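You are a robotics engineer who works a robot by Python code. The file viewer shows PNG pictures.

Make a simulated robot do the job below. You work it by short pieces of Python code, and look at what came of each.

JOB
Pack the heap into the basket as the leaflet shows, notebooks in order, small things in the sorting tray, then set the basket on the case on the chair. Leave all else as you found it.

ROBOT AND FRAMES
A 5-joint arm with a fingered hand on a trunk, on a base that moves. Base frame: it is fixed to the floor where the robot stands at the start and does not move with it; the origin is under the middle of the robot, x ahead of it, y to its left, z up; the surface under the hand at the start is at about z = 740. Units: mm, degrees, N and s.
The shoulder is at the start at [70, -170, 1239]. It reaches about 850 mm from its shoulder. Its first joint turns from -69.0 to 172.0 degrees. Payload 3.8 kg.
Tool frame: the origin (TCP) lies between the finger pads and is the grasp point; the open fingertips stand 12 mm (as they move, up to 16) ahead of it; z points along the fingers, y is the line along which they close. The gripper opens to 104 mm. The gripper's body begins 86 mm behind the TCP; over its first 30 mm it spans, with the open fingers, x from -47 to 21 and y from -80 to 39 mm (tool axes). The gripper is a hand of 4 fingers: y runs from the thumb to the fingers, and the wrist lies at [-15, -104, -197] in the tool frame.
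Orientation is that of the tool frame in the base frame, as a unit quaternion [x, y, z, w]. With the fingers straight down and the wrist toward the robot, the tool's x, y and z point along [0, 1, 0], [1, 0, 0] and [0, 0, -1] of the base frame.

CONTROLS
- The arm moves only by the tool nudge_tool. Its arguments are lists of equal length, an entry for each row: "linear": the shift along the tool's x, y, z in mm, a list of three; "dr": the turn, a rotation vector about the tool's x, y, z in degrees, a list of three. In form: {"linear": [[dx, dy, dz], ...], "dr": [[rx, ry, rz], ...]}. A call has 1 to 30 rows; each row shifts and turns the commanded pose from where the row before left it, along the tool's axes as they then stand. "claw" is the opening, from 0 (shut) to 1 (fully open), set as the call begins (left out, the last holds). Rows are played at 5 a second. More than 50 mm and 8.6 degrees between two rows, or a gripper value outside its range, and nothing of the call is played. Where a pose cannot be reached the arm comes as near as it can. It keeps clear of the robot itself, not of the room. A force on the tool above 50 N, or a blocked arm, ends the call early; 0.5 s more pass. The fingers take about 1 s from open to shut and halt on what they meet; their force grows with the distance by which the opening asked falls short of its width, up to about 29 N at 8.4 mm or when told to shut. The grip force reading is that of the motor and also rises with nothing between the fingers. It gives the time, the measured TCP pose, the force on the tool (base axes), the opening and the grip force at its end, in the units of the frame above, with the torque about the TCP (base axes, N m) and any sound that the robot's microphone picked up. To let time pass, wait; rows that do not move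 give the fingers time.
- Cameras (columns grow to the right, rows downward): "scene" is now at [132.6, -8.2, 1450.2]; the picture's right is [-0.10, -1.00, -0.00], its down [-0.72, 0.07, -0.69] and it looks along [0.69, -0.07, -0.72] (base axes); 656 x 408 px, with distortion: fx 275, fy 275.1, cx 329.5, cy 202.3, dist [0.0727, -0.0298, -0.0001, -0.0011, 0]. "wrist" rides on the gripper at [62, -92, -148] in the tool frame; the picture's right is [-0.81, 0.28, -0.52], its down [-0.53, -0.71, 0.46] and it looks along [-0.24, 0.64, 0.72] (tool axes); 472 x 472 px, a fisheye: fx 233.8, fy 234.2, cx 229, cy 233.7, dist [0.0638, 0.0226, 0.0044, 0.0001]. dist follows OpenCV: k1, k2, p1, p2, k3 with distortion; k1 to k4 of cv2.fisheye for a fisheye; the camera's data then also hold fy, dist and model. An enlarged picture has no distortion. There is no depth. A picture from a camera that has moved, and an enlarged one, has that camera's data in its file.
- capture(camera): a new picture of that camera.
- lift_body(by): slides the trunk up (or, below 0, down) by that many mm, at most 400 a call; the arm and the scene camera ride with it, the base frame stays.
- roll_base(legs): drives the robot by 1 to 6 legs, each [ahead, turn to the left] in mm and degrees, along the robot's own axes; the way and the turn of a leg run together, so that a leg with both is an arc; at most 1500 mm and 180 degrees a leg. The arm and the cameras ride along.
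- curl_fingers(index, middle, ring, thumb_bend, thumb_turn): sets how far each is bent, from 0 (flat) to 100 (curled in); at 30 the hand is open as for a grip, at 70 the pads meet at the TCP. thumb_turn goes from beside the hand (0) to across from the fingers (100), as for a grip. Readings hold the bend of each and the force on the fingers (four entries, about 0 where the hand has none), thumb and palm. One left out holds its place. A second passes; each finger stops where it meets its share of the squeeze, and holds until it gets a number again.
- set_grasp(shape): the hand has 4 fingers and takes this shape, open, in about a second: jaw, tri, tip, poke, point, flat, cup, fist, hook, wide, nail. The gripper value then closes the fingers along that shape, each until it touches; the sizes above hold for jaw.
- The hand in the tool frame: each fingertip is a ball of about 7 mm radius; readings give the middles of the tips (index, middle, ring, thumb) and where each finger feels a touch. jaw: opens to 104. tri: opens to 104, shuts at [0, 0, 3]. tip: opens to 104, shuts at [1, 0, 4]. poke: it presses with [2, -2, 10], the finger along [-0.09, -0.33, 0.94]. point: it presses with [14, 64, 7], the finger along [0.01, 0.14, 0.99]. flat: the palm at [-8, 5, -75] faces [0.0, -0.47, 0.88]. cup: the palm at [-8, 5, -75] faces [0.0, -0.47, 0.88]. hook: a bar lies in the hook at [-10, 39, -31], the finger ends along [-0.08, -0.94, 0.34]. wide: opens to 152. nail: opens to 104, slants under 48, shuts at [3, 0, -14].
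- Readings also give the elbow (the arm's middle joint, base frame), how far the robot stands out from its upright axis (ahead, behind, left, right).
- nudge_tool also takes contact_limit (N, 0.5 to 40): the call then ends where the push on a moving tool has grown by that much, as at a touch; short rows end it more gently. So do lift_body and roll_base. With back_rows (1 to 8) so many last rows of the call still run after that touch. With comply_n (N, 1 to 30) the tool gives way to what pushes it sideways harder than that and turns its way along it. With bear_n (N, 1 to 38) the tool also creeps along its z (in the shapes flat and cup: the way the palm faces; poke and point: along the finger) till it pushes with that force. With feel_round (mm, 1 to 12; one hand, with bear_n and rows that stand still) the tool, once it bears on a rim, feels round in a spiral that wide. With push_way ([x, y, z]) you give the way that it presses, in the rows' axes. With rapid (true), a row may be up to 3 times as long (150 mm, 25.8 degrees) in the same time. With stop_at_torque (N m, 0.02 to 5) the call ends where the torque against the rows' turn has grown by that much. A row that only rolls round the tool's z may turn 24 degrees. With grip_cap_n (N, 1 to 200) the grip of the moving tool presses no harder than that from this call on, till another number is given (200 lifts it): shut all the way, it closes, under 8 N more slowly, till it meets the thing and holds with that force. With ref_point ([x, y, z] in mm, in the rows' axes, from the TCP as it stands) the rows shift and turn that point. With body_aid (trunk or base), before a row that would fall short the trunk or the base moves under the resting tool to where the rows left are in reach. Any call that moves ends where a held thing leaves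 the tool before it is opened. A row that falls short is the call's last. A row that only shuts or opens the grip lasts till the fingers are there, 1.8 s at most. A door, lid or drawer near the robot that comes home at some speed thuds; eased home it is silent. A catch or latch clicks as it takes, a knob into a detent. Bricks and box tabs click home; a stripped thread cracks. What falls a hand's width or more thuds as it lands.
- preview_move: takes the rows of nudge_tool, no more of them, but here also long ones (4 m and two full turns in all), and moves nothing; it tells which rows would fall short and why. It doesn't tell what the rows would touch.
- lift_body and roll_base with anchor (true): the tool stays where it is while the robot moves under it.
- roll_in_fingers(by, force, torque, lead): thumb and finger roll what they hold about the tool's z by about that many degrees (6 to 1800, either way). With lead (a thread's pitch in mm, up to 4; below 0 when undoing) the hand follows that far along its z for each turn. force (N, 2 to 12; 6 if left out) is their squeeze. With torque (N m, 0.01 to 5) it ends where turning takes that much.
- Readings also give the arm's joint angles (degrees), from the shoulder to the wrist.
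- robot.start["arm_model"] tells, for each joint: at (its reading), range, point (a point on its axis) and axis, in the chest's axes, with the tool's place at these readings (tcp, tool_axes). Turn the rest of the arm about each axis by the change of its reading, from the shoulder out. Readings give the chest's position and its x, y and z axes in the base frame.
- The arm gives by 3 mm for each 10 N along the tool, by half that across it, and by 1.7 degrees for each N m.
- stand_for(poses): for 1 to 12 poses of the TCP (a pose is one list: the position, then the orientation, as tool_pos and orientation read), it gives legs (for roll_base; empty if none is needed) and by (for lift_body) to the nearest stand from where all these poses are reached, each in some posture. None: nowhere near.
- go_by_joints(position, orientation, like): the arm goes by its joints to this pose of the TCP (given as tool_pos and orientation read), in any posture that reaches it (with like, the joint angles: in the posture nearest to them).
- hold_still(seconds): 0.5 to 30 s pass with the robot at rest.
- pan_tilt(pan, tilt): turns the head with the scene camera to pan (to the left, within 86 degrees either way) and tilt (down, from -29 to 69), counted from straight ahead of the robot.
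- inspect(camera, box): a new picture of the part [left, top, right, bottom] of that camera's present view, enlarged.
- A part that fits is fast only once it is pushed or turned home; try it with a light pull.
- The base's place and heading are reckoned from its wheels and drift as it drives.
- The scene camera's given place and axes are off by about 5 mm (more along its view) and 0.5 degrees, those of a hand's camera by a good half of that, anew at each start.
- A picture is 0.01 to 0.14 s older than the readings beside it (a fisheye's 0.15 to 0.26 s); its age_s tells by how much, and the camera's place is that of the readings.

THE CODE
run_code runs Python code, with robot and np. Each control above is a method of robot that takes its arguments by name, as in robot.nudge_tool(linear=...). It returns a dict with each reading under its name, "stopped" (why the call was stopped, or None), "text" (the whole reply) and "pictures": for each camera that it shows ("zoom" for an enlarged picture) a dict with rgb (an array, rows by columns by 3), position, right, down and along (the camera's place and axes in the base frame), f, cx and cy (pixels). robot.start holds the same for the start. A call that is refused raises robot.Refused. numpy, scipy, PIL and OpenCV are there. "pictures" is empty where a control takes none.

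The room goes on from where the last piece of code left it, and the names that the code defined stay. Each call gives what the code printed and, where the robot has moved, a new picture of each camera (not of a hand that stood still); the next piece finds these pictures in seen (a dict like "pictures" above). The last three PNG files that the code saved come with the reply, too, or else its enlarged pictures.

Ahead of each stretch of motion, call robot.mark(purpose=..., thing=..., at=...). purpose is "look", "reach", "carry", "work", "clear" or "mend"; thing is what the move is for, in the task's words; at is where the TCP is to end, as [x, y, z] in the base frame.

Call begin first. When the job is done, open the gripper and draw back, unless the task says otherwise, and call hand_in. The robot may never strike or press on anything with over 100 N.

Request:
begin()

```text
The code runs in /workdir/runs/start0.
clock: 0.0
tool_pos: [493.6, -342.2, 904.4]
orientation: [0.707, 0.707, 0.0, 0.0]
force: [-0.5, 0.3, -0.5]
moment: [-0.03, -0.01, -0.02]
gripper_width: 103.5
gripper_force: 0.0
shape: jaw
bend: [30.0, 30.0, 30.0, 30.0, 97.0]
finger forces: [0.0, 0.0, 0.1, 0.0, 0.0, 0.0]
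fingertips: [[6.6, 58.8, 2.2], [-10.7, 60.0, 4.1], [-27.7, 59.1, 0.1], [-0.1, -59.1, 1.7]]
joint angles: [-53.0, 132.5, 0.0, 113.4, 0.0, -23.4, 132.5]
elbow: [270.5, -418.3, 1353.5]
trunk travel left (down, up): [-691.0, 249.0]
robot x, y, heading: [2.2, 0.7, 0.2]
stands out: [569.0, 272.0, 309.0, 496.0]
chest position: [0.6, 0.4, 1240.1]
chest axes: [[1.0, 0.0, 0.0], [0.0, 1.0, 0.0002], [0.0, -0.0002, 1.0]]
head pan, tilt: [-5.5, 46.1]
at 0 s; pictures: scene, wrist
```

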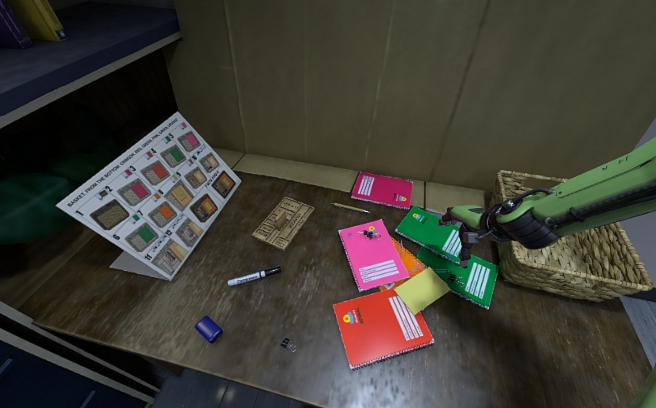

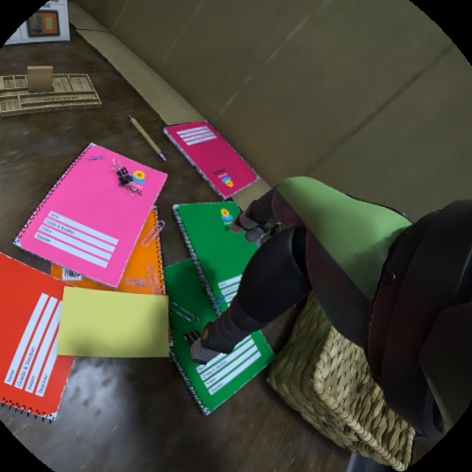

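```python
import numpy as np, cv2
from PIL import Image
print(robot.start.keys())
print(robot.start['arm_model'])
for k,p in robot.start['pictures'].items():
    print(k,{a:(b if a!='rgb' else b.shape) for a,b in p.items()})
r=robot.inspect(camera='scene',box=[50,100,250,290])
z=r['pictures']['zoom']
print({a:(b if a!='rgb' else b.shape) for a,b in z.items()})
Image.fromarray(z['rgb']).save('a.png')
r=robot.inspect(camera='scene',box=[320,160,520,380])
Image.fromarray(r['pictures']['zoom']['rgb']).save('b.png')
r=robot.inspect(camera='scene',box=[180,180,380,370])
Image.fromarray(r['pictures']['zoom']['rgb']).save('c.png')
```

```text
dict_keys(['stopped', 'text', 'clock', 'tool_pos', 'orientation', 'force', 'moment', 'gripper_width', 'gripper_force', 'shape', 'bend', 'finger forces', 'fingertips', 'joint angles', 'elbow', 'trunk travel left (down, up)', 'robot x, y, heading', 'stands out', 'chest position', 'chest axes', 'head pan, tilt', 'pictures', 'arm_model'])
{'at': [-53.04, 132.48, 0.0, 113.39, 0.0, -23.42, 132.46], 'range': [[-66.0, 170.0], [-23.0, 147.0], [0.0, 0.0], [2.0, 144.0], [0.0, 0.0], [-115.0, 115.0], [-172.0, 172.0]], 'point': [[69.9, -100.1, 0.1], [69.9, -169.3, 0.1], [124.9, -244.4, 41.5], [271.0, -419.7, 114.4], [323.4, -413.2, 34.9], [388.5, -356.8, -137.6], [421.5, -356.8, -181.5]], 'axis': [[0.0, -1.0, 0.0002], [-0.6014, 0.0002, 0.799], [0.0, 0.0, 0.0], [0.5893, 0.6754, 0.4434], [0.0, 0.0, 0.0], [0.5893, 0.6754, 0.4434], [0.6016, -0.0005, -0.7988]], 'slides': [False, False, False, False, False, False, False], 'tcp': [492.8, -341.9, -334.9], 'tool_axes': [[-0.0001, 1.0, -0.0007], [1.0, 0.0001, -0.0003], [-0.0003, -0.0007, -1.0]]}
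scene {'position': array([ 132.6,   -8.2, 1450.2]), 'right': array([-9.580e-02, -9.954e-01, -2.000e-04]), 'down': array([-0.7168,  0.0691, -0.6938]), 'along': array([ 0.6906, -0.0663, -0.7202]), 'f': 275.0, 'cx': 329.5, 'cy': 202.3, 'fy': 275.1, 'dist': array([ 0.0727, -0.0298, -0.0001, -0.0011,  0.    ]), 'model': 'radial', 'age_s': 0.119, 'rgb': (408, 656, 3)}
wrist {'position': array([ 400.9, -280.3, 1052.1]), 'right': array([ 0.2755, -0.8099,  0.5179]), 'down': array([-0.7127, -0.5336, -0.4553]), 'along': array([ 0.6451, -0.2437, -0.7242]), 'f': 233.8, 'cx': 229.0, 'cy': 233.7, 'fy': 234.2, 'dist': array([0.0638, 0.0226, 0.0044, 0.0001]), 'model': 'fisheye', 'age_s': 0.162, 'rgb': (472, 472, 3)}
{'position': array([ 132.6,   -8.2, 1450.2]), 'right': array([-9.580e-02, -9.954e-01, -2.000e-04]), 'down': array([-0.7168,  0.0691, -0.6938]), 'along': array([ 0.6906, -0.0663, -0.7202]), 'f': 604.4, 'cx': 707.6, 'cy': 221.2, 'age_s': 0.119, 'rgb': (412, 656, 3)}
at 0 s; pictures: a.png, b.png, c.png
```

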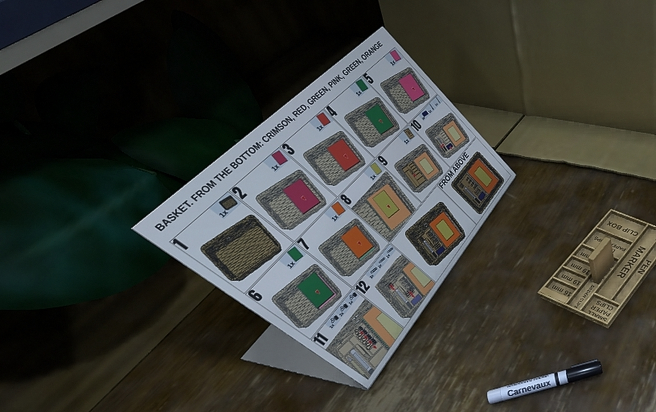

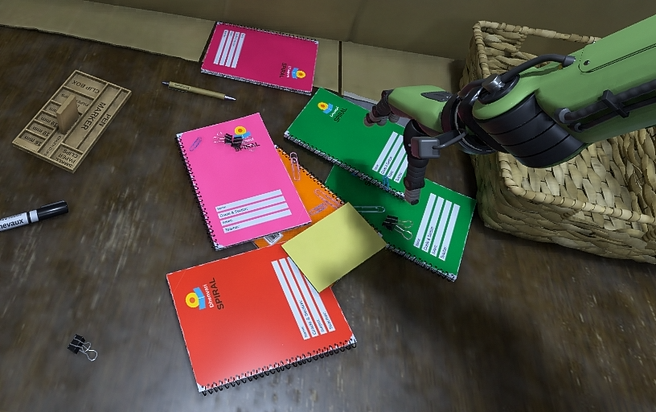

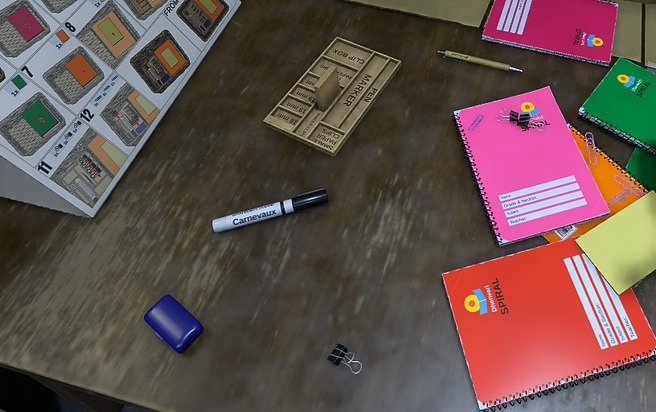

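```python
def zoom(cam,box,name=None):
    r=robot.inspect(camera=cam,box=[int(b) for b in box]); z=r['pictures']['zoom']
    if name: Image.fromarray(z['rgb']).save(name)
    return z
def proj(p,P):
    P=np.atleast_2d(np.array(P,float))-p['position']
    X=P@p['right'];Y=P@p['down'];Z=P@p['along']
    m=p.get('model')
    if m is None:
        return np.c_[p['cx']+p['f']*X/Z,p['cy']+p['f']*Y/Z]
    K=np.array([[p['f'],0,p['cx']],[0,p['fy'],p['cy']],[0,0,1]])
    if m=='fisheye':
        r=np.hypot(X,Y);th=np.arctan2(r,Z);k=p['dist']
        td=th*(1+k[0]*th**2+k[1]*th**4+k[2]*th**6+k[3]*th**8)
        return np.c_[p['cx']+p['f']*td*X/np.maximum(r,1e-9),p['cy']+p['fy']*td*Y/np.maximum(r,1e-9)]
    x=X/Z;y=Y/Z;k=p['dist'];r2=x*x+y*y
    c=1+k[0]*r2+k[1]*r2*r2+k[4]*r2**3
    xd=x*c+2*k[2]*x*y+k[3]*(r2+2*x*x);yd=y*c+k[2]*(r2+2*y*y)+2*k[3]*x*y
    return np.c_[p['cx']+p['f']*xd,p['cy']+p['fy']*yd]
def ray(p,uv):
    uv=np.atleast_2d(np.array(uv,float));m=p.get('model')
    if m is None:
        n=np.c_[(uv[:,0]-p['cx'])/p['f'],(uv[:,1]-p['cy'])/p['f']]
    else:
        K=np.array([[p['f'],0,p['cx']],[0,p['fy'],p['cy']],[0,0,1]])
        if m=='fisheye': n=cv2.fisheye.undistortPoints(uv.reshape(-1,1,2),K,np.array(p['dist'],float)).reshape(-1,2)
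        else: n=cv2.undistortPoints(uv.reshape(-1,1,2),K,np.array(p['dist'],float)).reshape(-1,2)
    d=n[:,:1]*p['right']+n[:,1:]*p['down']+p['along']
    return d/np.linalg.norm(d,axis=1,keepdims=True)
def onz(p,uv,z):
    d=ray(p,uv);t=(z-p['position'][2])/d[:,2]
    return p['position']+d*t[:,None]
def tri(obs):
    A=np.zeros((3,3));b=np.zeros(3)
    for p,uv in obs:
        d=ray(p,uv)[0];M=np.eye(3)-np.outer(d,d);A+=M;b+=M@p['position']
    X=np.linalg.solve(A,b)
    res=[np.linalg.norm(np.cross(X-p['position'],ray(p,uv)[0])) for p,uv in obs]
    return X,res
np.set_printoptions(precision=1,suppress=True)
z1=zoom('scene',[135,105,245,173],'a.png')
z2=zoom('scene',[135,160,245,228],'b.png')
z3=zoom('scene',[105,213,215,281],'c.png')
```

```text
at 0 s; pictures: a.png, b.png, c.png
```

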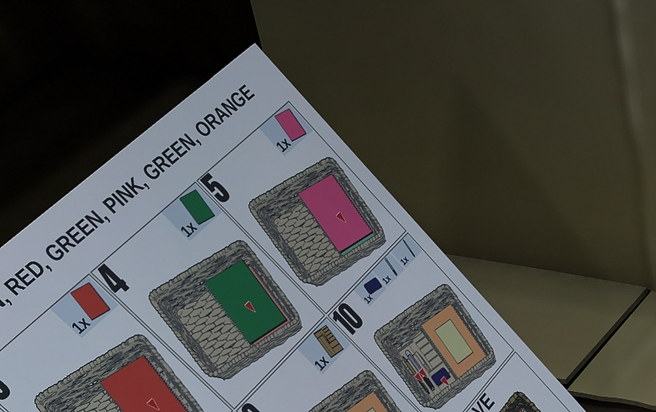

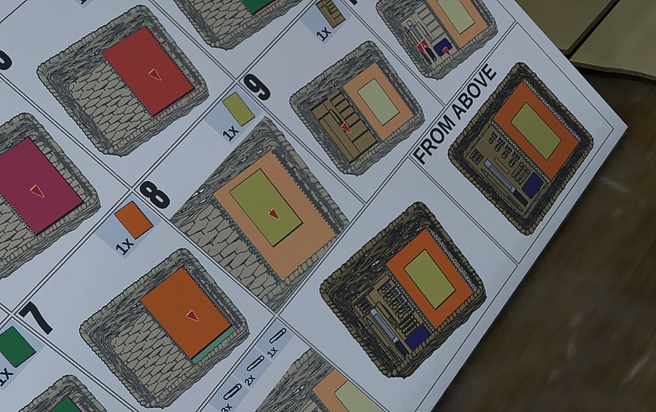

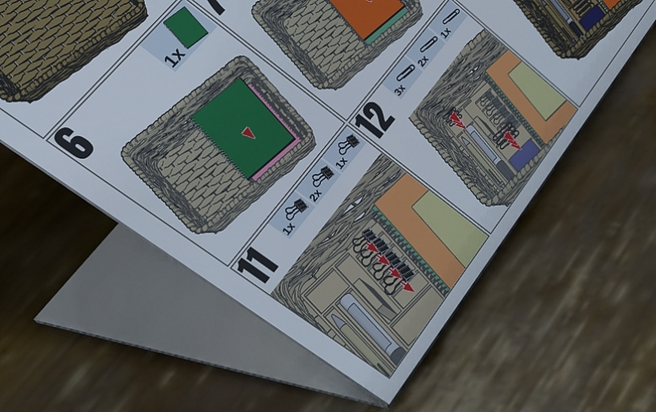

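```python
def tiles(cam,box,w=108,h=66):
    out=[]
    xs=np.linspace(box[0],box[2]-w,max(1,int(np.ceil((box[2]-box[0]-w)/(w*0.85)))+1))
    ys=np.linspace(box[1],box[3]-h,max(1,int(np.ceil((box[3]-box[1]-h)/(h*0.85)))+1))
    for x in xs:
        for y in ys:
            out.append(zoom(cam,[x,y,x+w,y+h]))
    return out
def render(ts,P):
    H,W,_=P.shape;img=np.zeros((H,W,3),np.uint8);best=np.full((H,W),-1.0)
    for t in ts:
        uv=proj(t,P.reshape(-1,3)).reshape(H,W,2).astype(np.float32)
        h,w,_=t['rgb'].shape
        m=np.minimum(np.minimum(uv[...,0],w-1-uv[...,0]),np.minimum(uv[...,1],h-1-uv[...,1]))
        m[((P-t['position'])@t['along'])<=0]=-5
        sel=(m>best)&(m>=0)
        if sel.any():
            im=cv2.remap(t['rgb'],uv[...,0],uv[...,1],cv2.INTER_CUBIC)
            img[sel]=im[sel];best[sel]=m[sel]
    return img
S0=robot.start['pictures']['scene'];W0=robot.start['pictures']['wrist']
TL=tiles('scene',[50,105,250,290])
# leaflet corners
c=[(56,205),(178,112),(241,181),(169,280)]
d=ray(S0,c)
B=onz(S0,[c[2],c[3]],740);print(B)
# solve parallelogram
A=np.c_[d[0],-d[1],d[2]];s=np.linalg.solve(A,d[3]);
Q=np.array([d[0]*s[0],d[1]*s[1],d[2]*s[2],d[3]]);Q*=np.linalg.norm(B[1]-S0['position']);Q+=S0['position'];print(Q)
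u,v=np.meshgrid(np.linspace(-.02,1.02,1800),np.linspace(-.02,1.02,1200))
P=Q[0]+u[...,None]*(Q[1]-Q[0])+v[...,None]*(Q[3]-Q[0])
im=render(TL,P);im=np.clip(im*1.5,0,255).astype(np.uint8)
Image.fromarray(im).save('a.png')
Image.fromarray(im[450:,850:]).resize((1500,1184),Image.LANCZOS).save('b.png')
Image.fromarray(im[780:,:950]).resize((1900,840),Image.LANCZOS).save('c.png')
```

```text
[[959.3 253.8 740. ]
 [559.4 396.2 740. ]]
[[ 613.1  538.7  999.7]
 [1015.   397.   997.9]
 [ 961.3  254.5  738.2]
 [ 559.4  396.2  740. ]]
at 0 s; pictures: a.png, b.png, c.png
```

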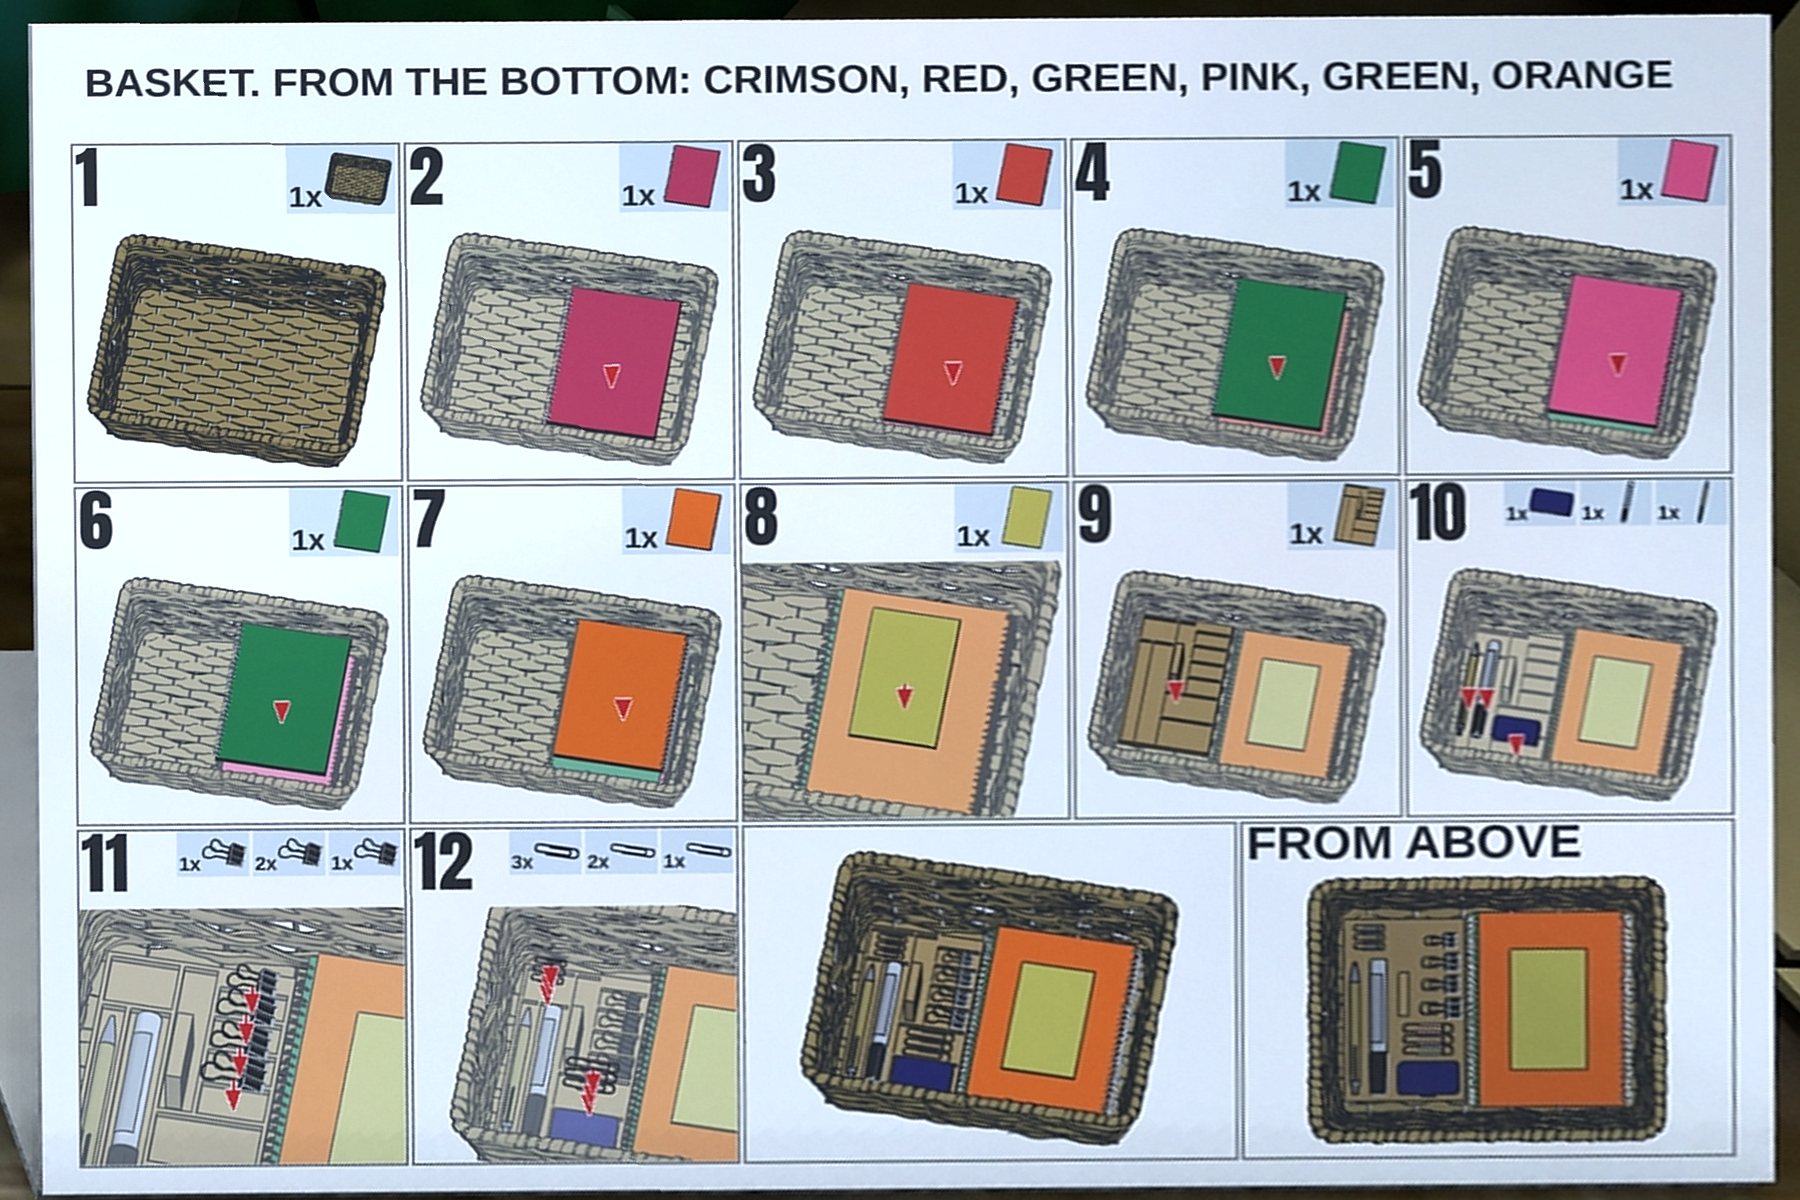

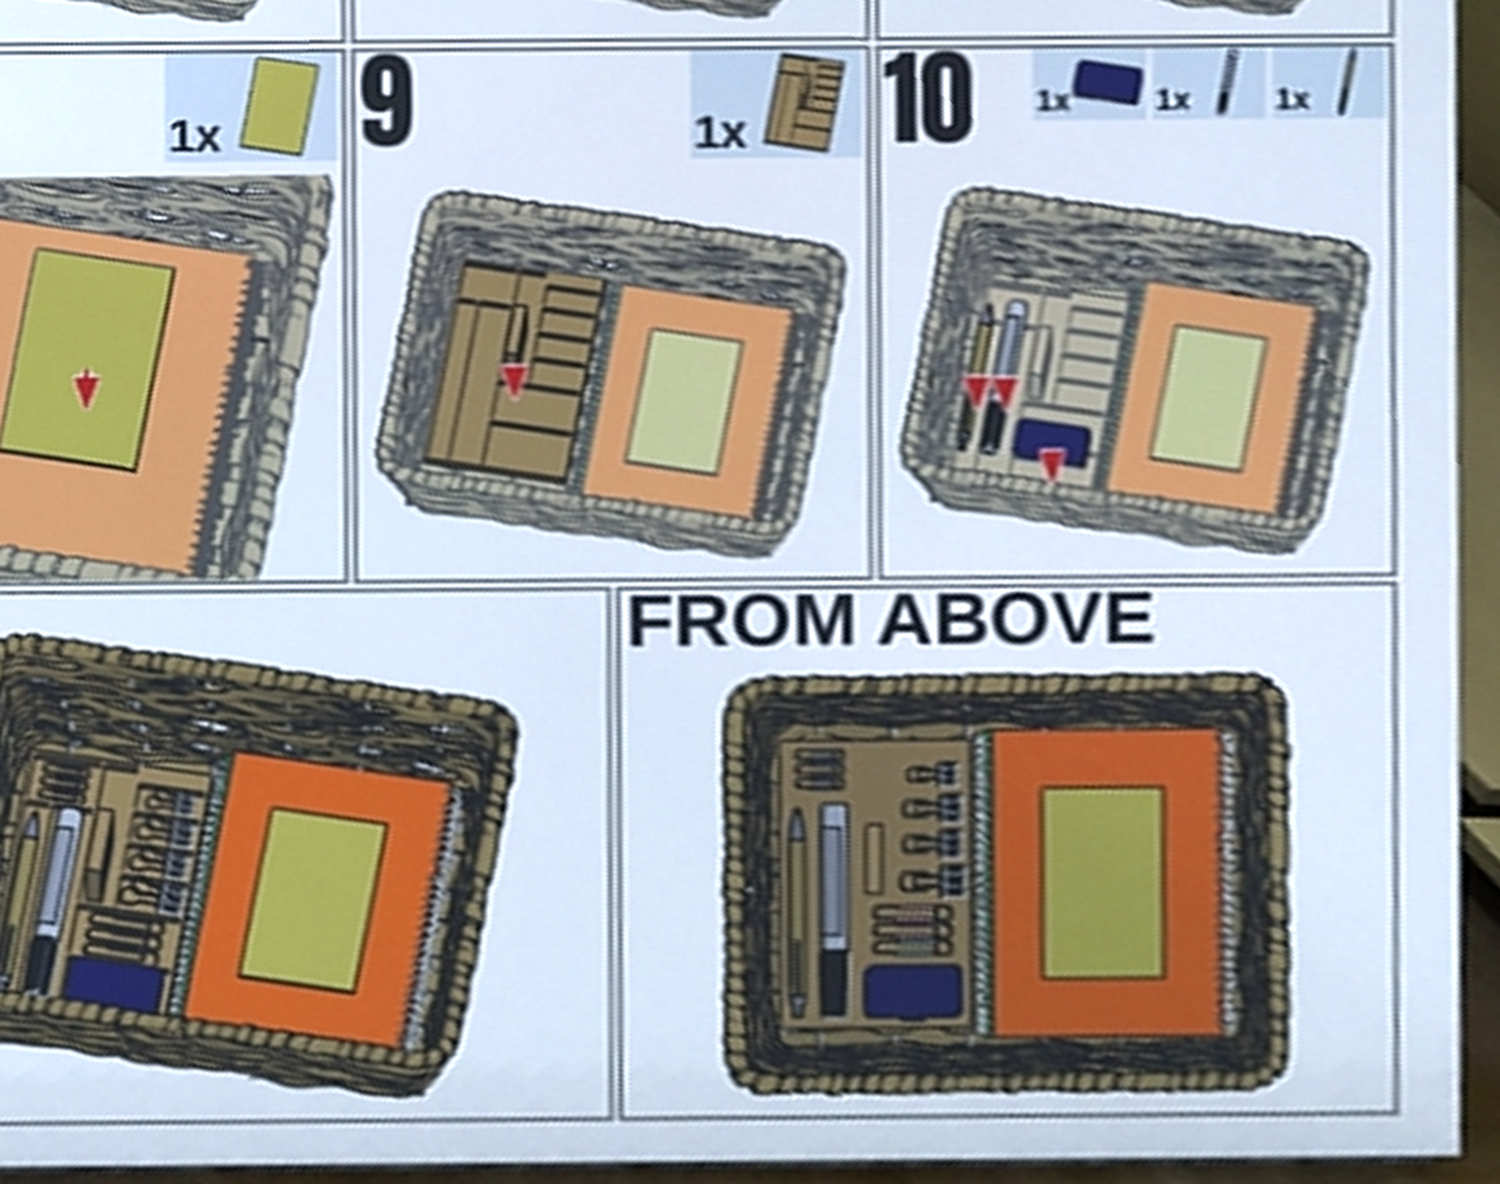

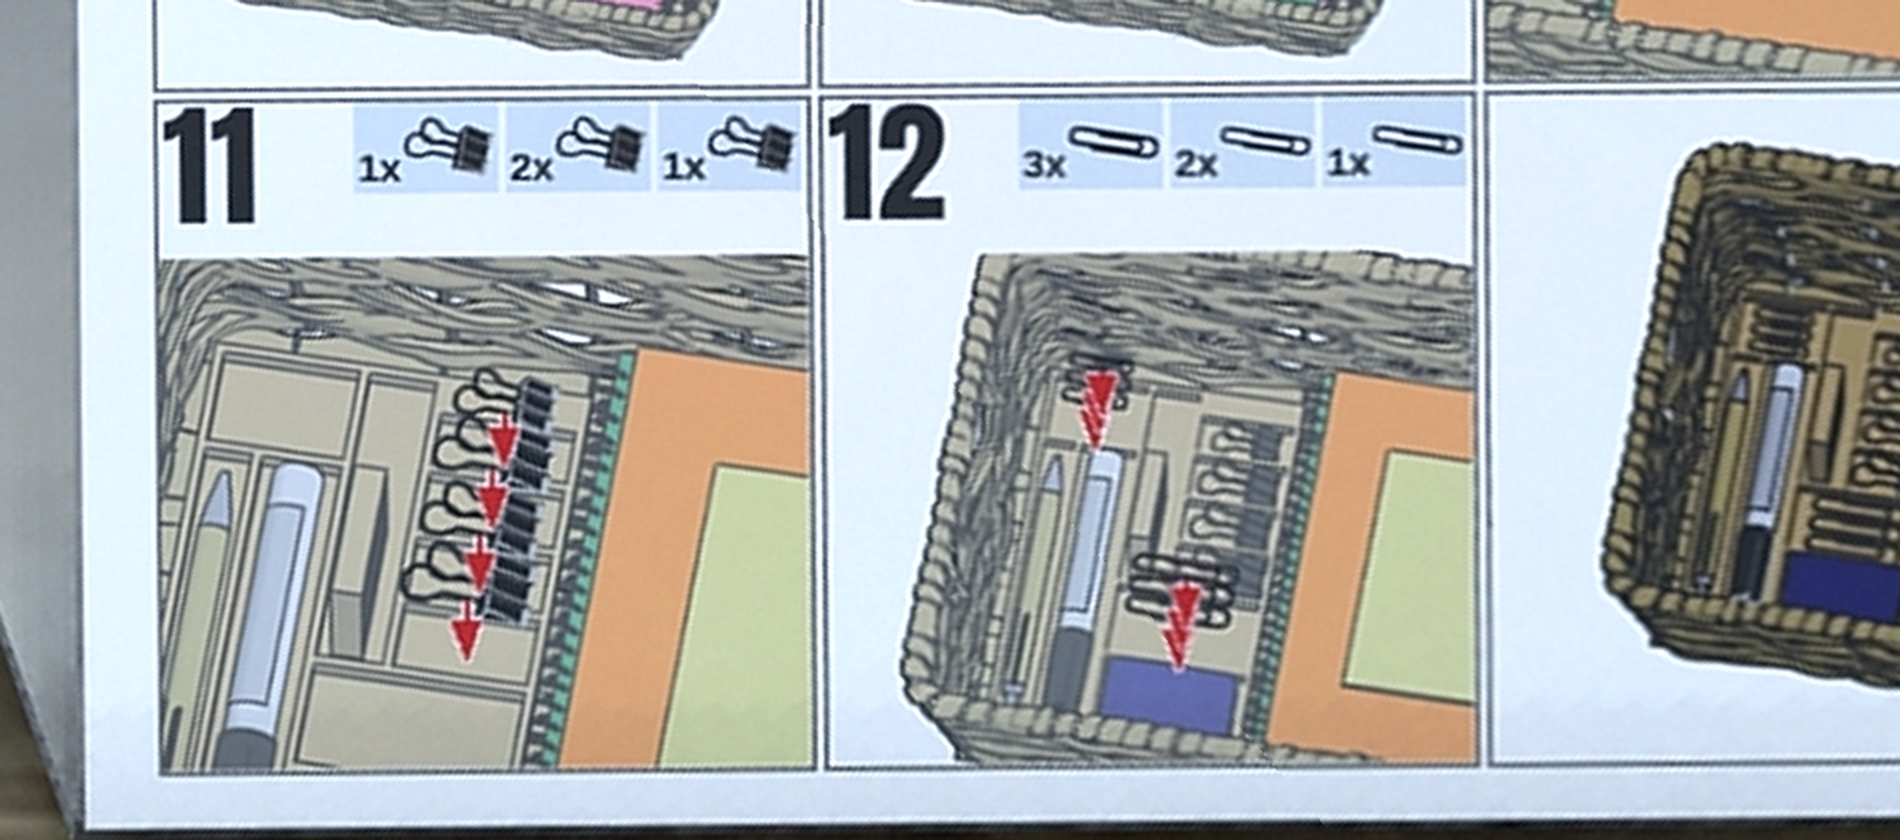

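```python
def ortho(ts,x0,x1,y0,y1,z,s,name=None,gain=1.0,grid=50):
    # image: up = +x, left = +y ; s px/mm
    W=int((y1-y0)*s);H=int((x1-x0)*s)
    u,v=np.meshgrid(np.arange(W),np.arange(H))
    P=np.dstack([x1-v/s,y1-u/s,np.full(u.shape,float(z))])
    im=render(ts,P)
    im=(255*np.clip(im/255.*gain,0,1)**0.8).astype(np.uint8).copy()
    if grid:
        for x in np.arange(np.ceil(x0/grid)*grid,x1+1,grid):
            vv=int(round((x1-x)*s));cv2.putText(im,'%d'%x,(2,vv-2),0,0.45,(255,255,0),1)
            for y in np.arange(np.ceil(y0/grid)*grid,y1+1,grid):
                uu=int(round((y1-y)*s));cv2.drawMarker(im,(uu,vv),(0,255,255),cv2.MARKER_CROSS,7,1)
        for y in np.arange(np.ceil(y0/grid)*grid,y1+1,grid):
            cv2.putText(im,'%d'%y,(int((y1-y)*s)+2,12),0,0.45,(255,255,0),1)
    if name: Image.fromarray(im).save(name)
    return im
T0=tiles('scene',[180,160,656,400])
print(len(T0))
ortho(T0,280,1050,-900,330,745,1.5,'a.png',1.2)
ortho(T0,300,950,-540,0,750,2.5,'b.png',1.2)
ortho(T0,600,900,-30,230,745,5,'c.png',1.5);
```

```text
30
at 0 s; pictures: a.png, b.png, c.png
```

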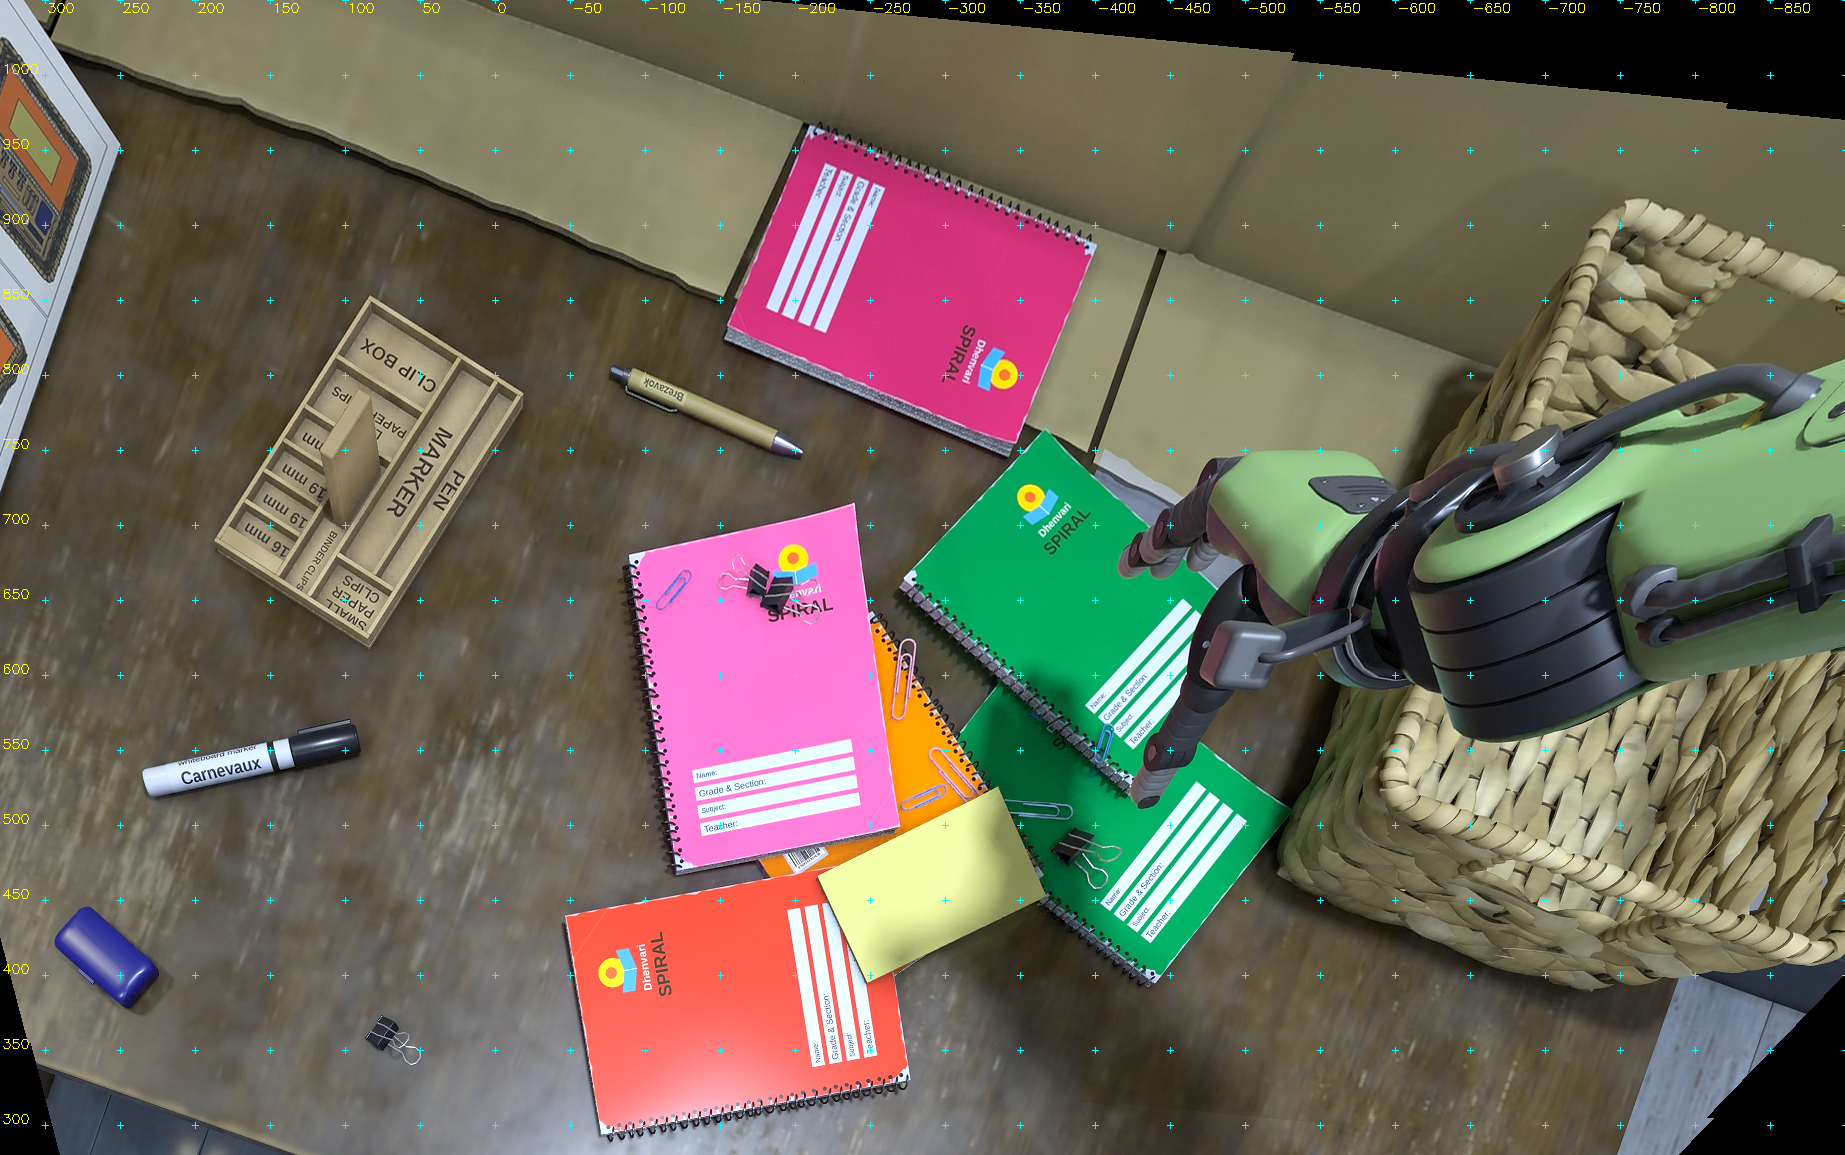

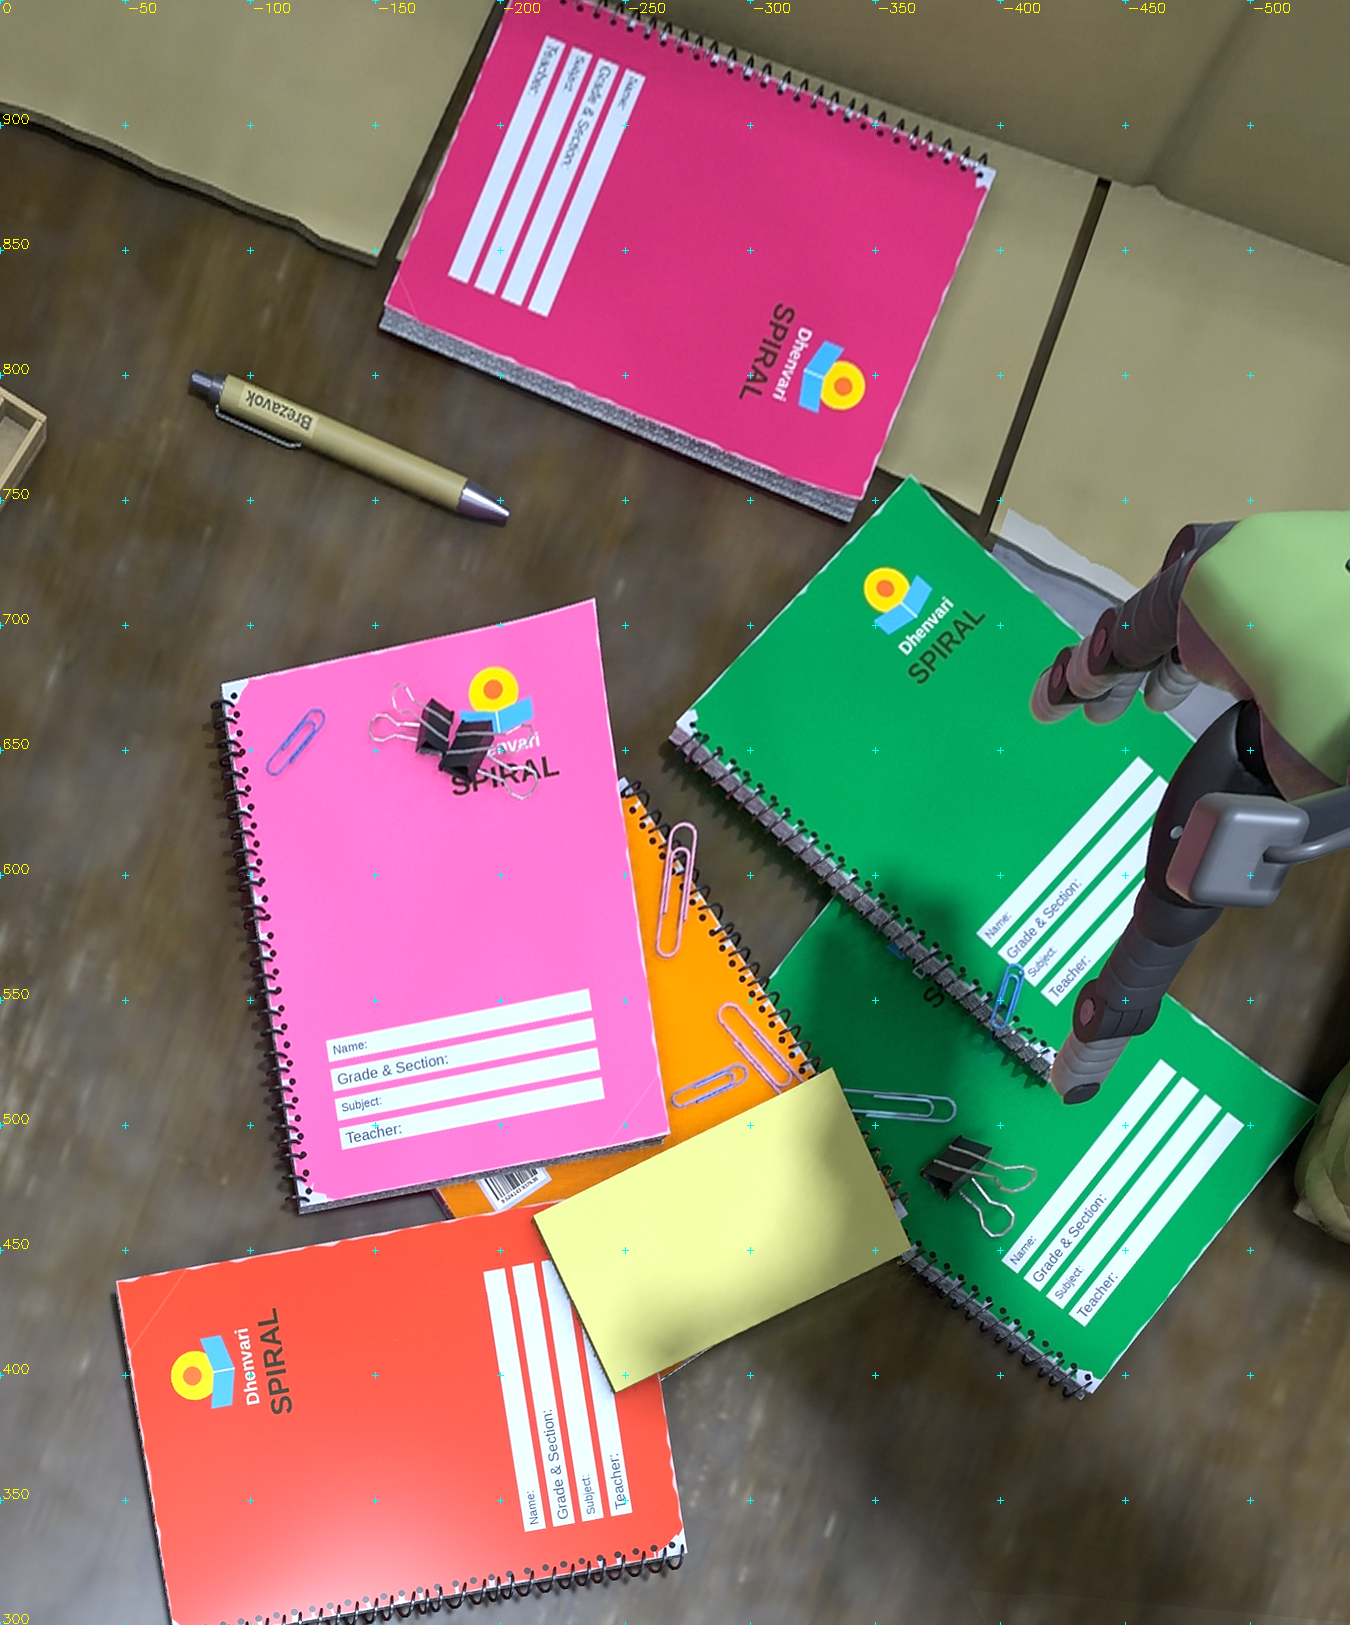

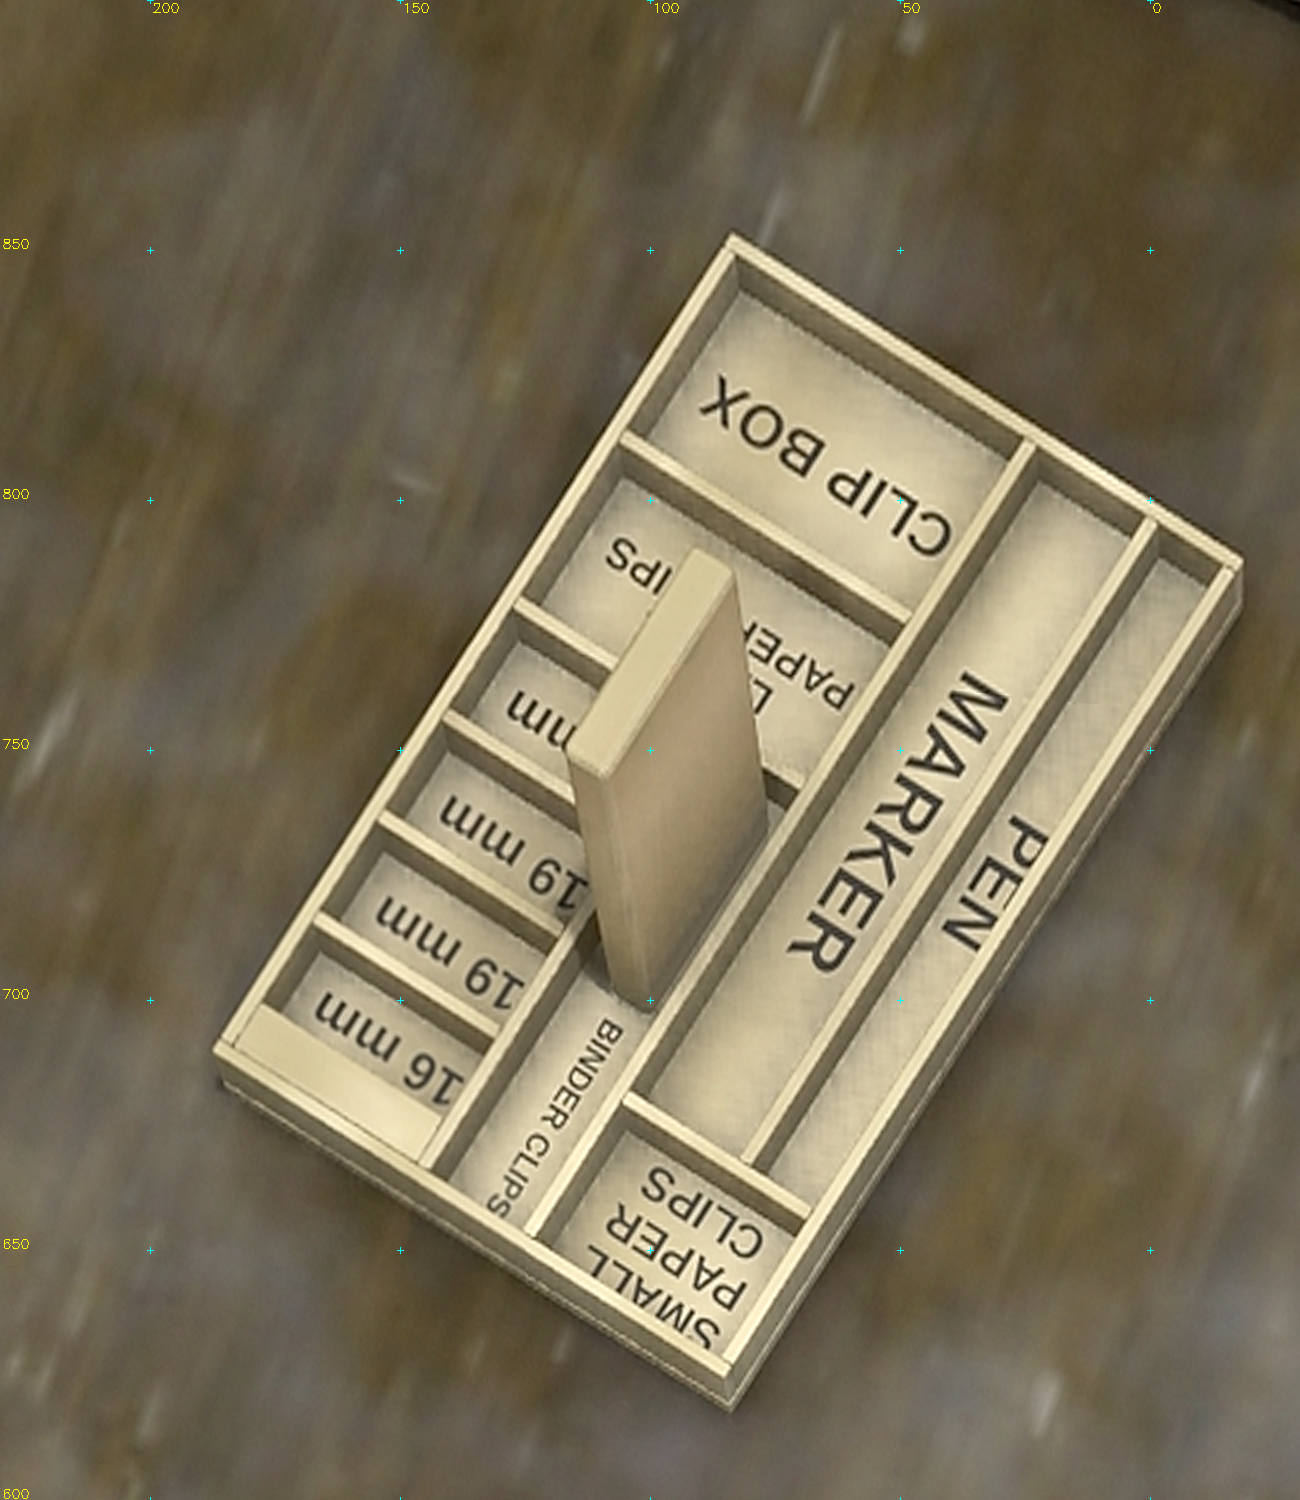

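```python
robot.mark(purpose='look',thing='basket and chair',at=[493.6,-342.2,904.4])
r=robot.pan_tilt(pan=-60,tilt=50)
print(r['text'][:300]); S1=r['pictures']['scene'] if 'scene' in r['pictures'] else robot.capture(camera='scene')['pictures']['scene']
Image.fromarray(S1['rgb']).resize((1312,816),Image.LANCZOS).save('a.png')
```

```text
clock: 1.6
tool_pos: [493.6, -342.2, 904.4]
orientation: [0.707, 0.707, 0.0, 0.0]
force: [0.3, -0.1, 0.1]
moment: [0.0, 0.01, 0.03]
gripper_width: 103.5
gripper_force: 0.0
shape: jaw
bend: [30.0, 30.0, 30.0, 30.0, 97.0]
finger forces: [0.1, 0.1, 0.1, 0.1, 0.0, 0.1]
fingertips: [[6.6, 58.8, 2.2], [-1
at 2 s; pictures: scene, wrist, a.png
```

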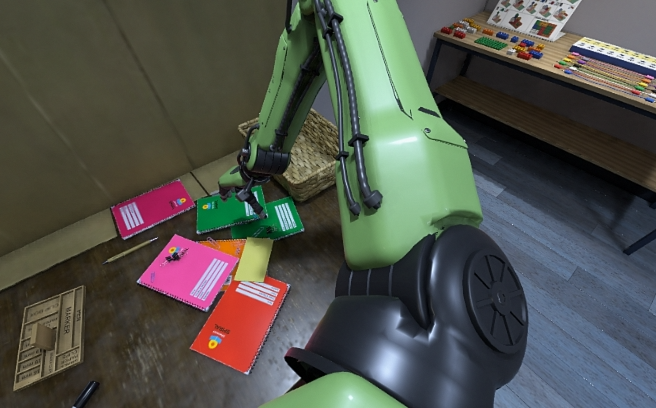

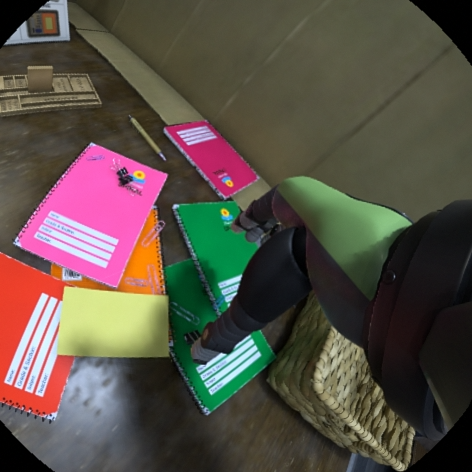

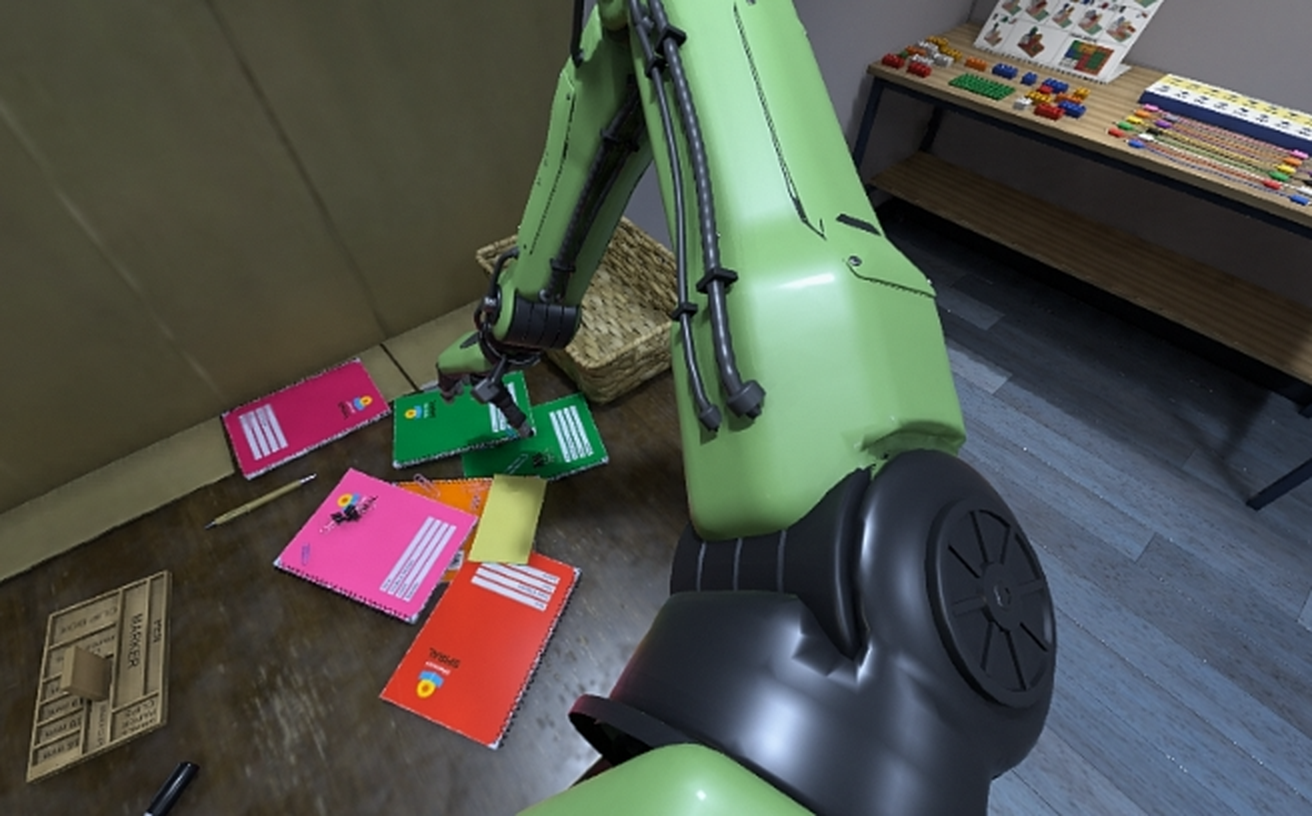

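```python
r=robot.pan_tilt(pan=80,tilt=42)
S2=r['pictures']['scene']
Image.fromarray(S2['rgb']).resize((1312,816),Image.LANCZOS).save('a.png')
print(S1['position'],S2['position'])
```

```text
Traceback (most recent call last):
  File "code6", line 3, in <module>
    S2=r['pictures']['scene']
       ~~~~~~~~~~~~~^^^^^^^^^
KeyError: 'scene'
at 4 s; pictures: scene, wrist
```

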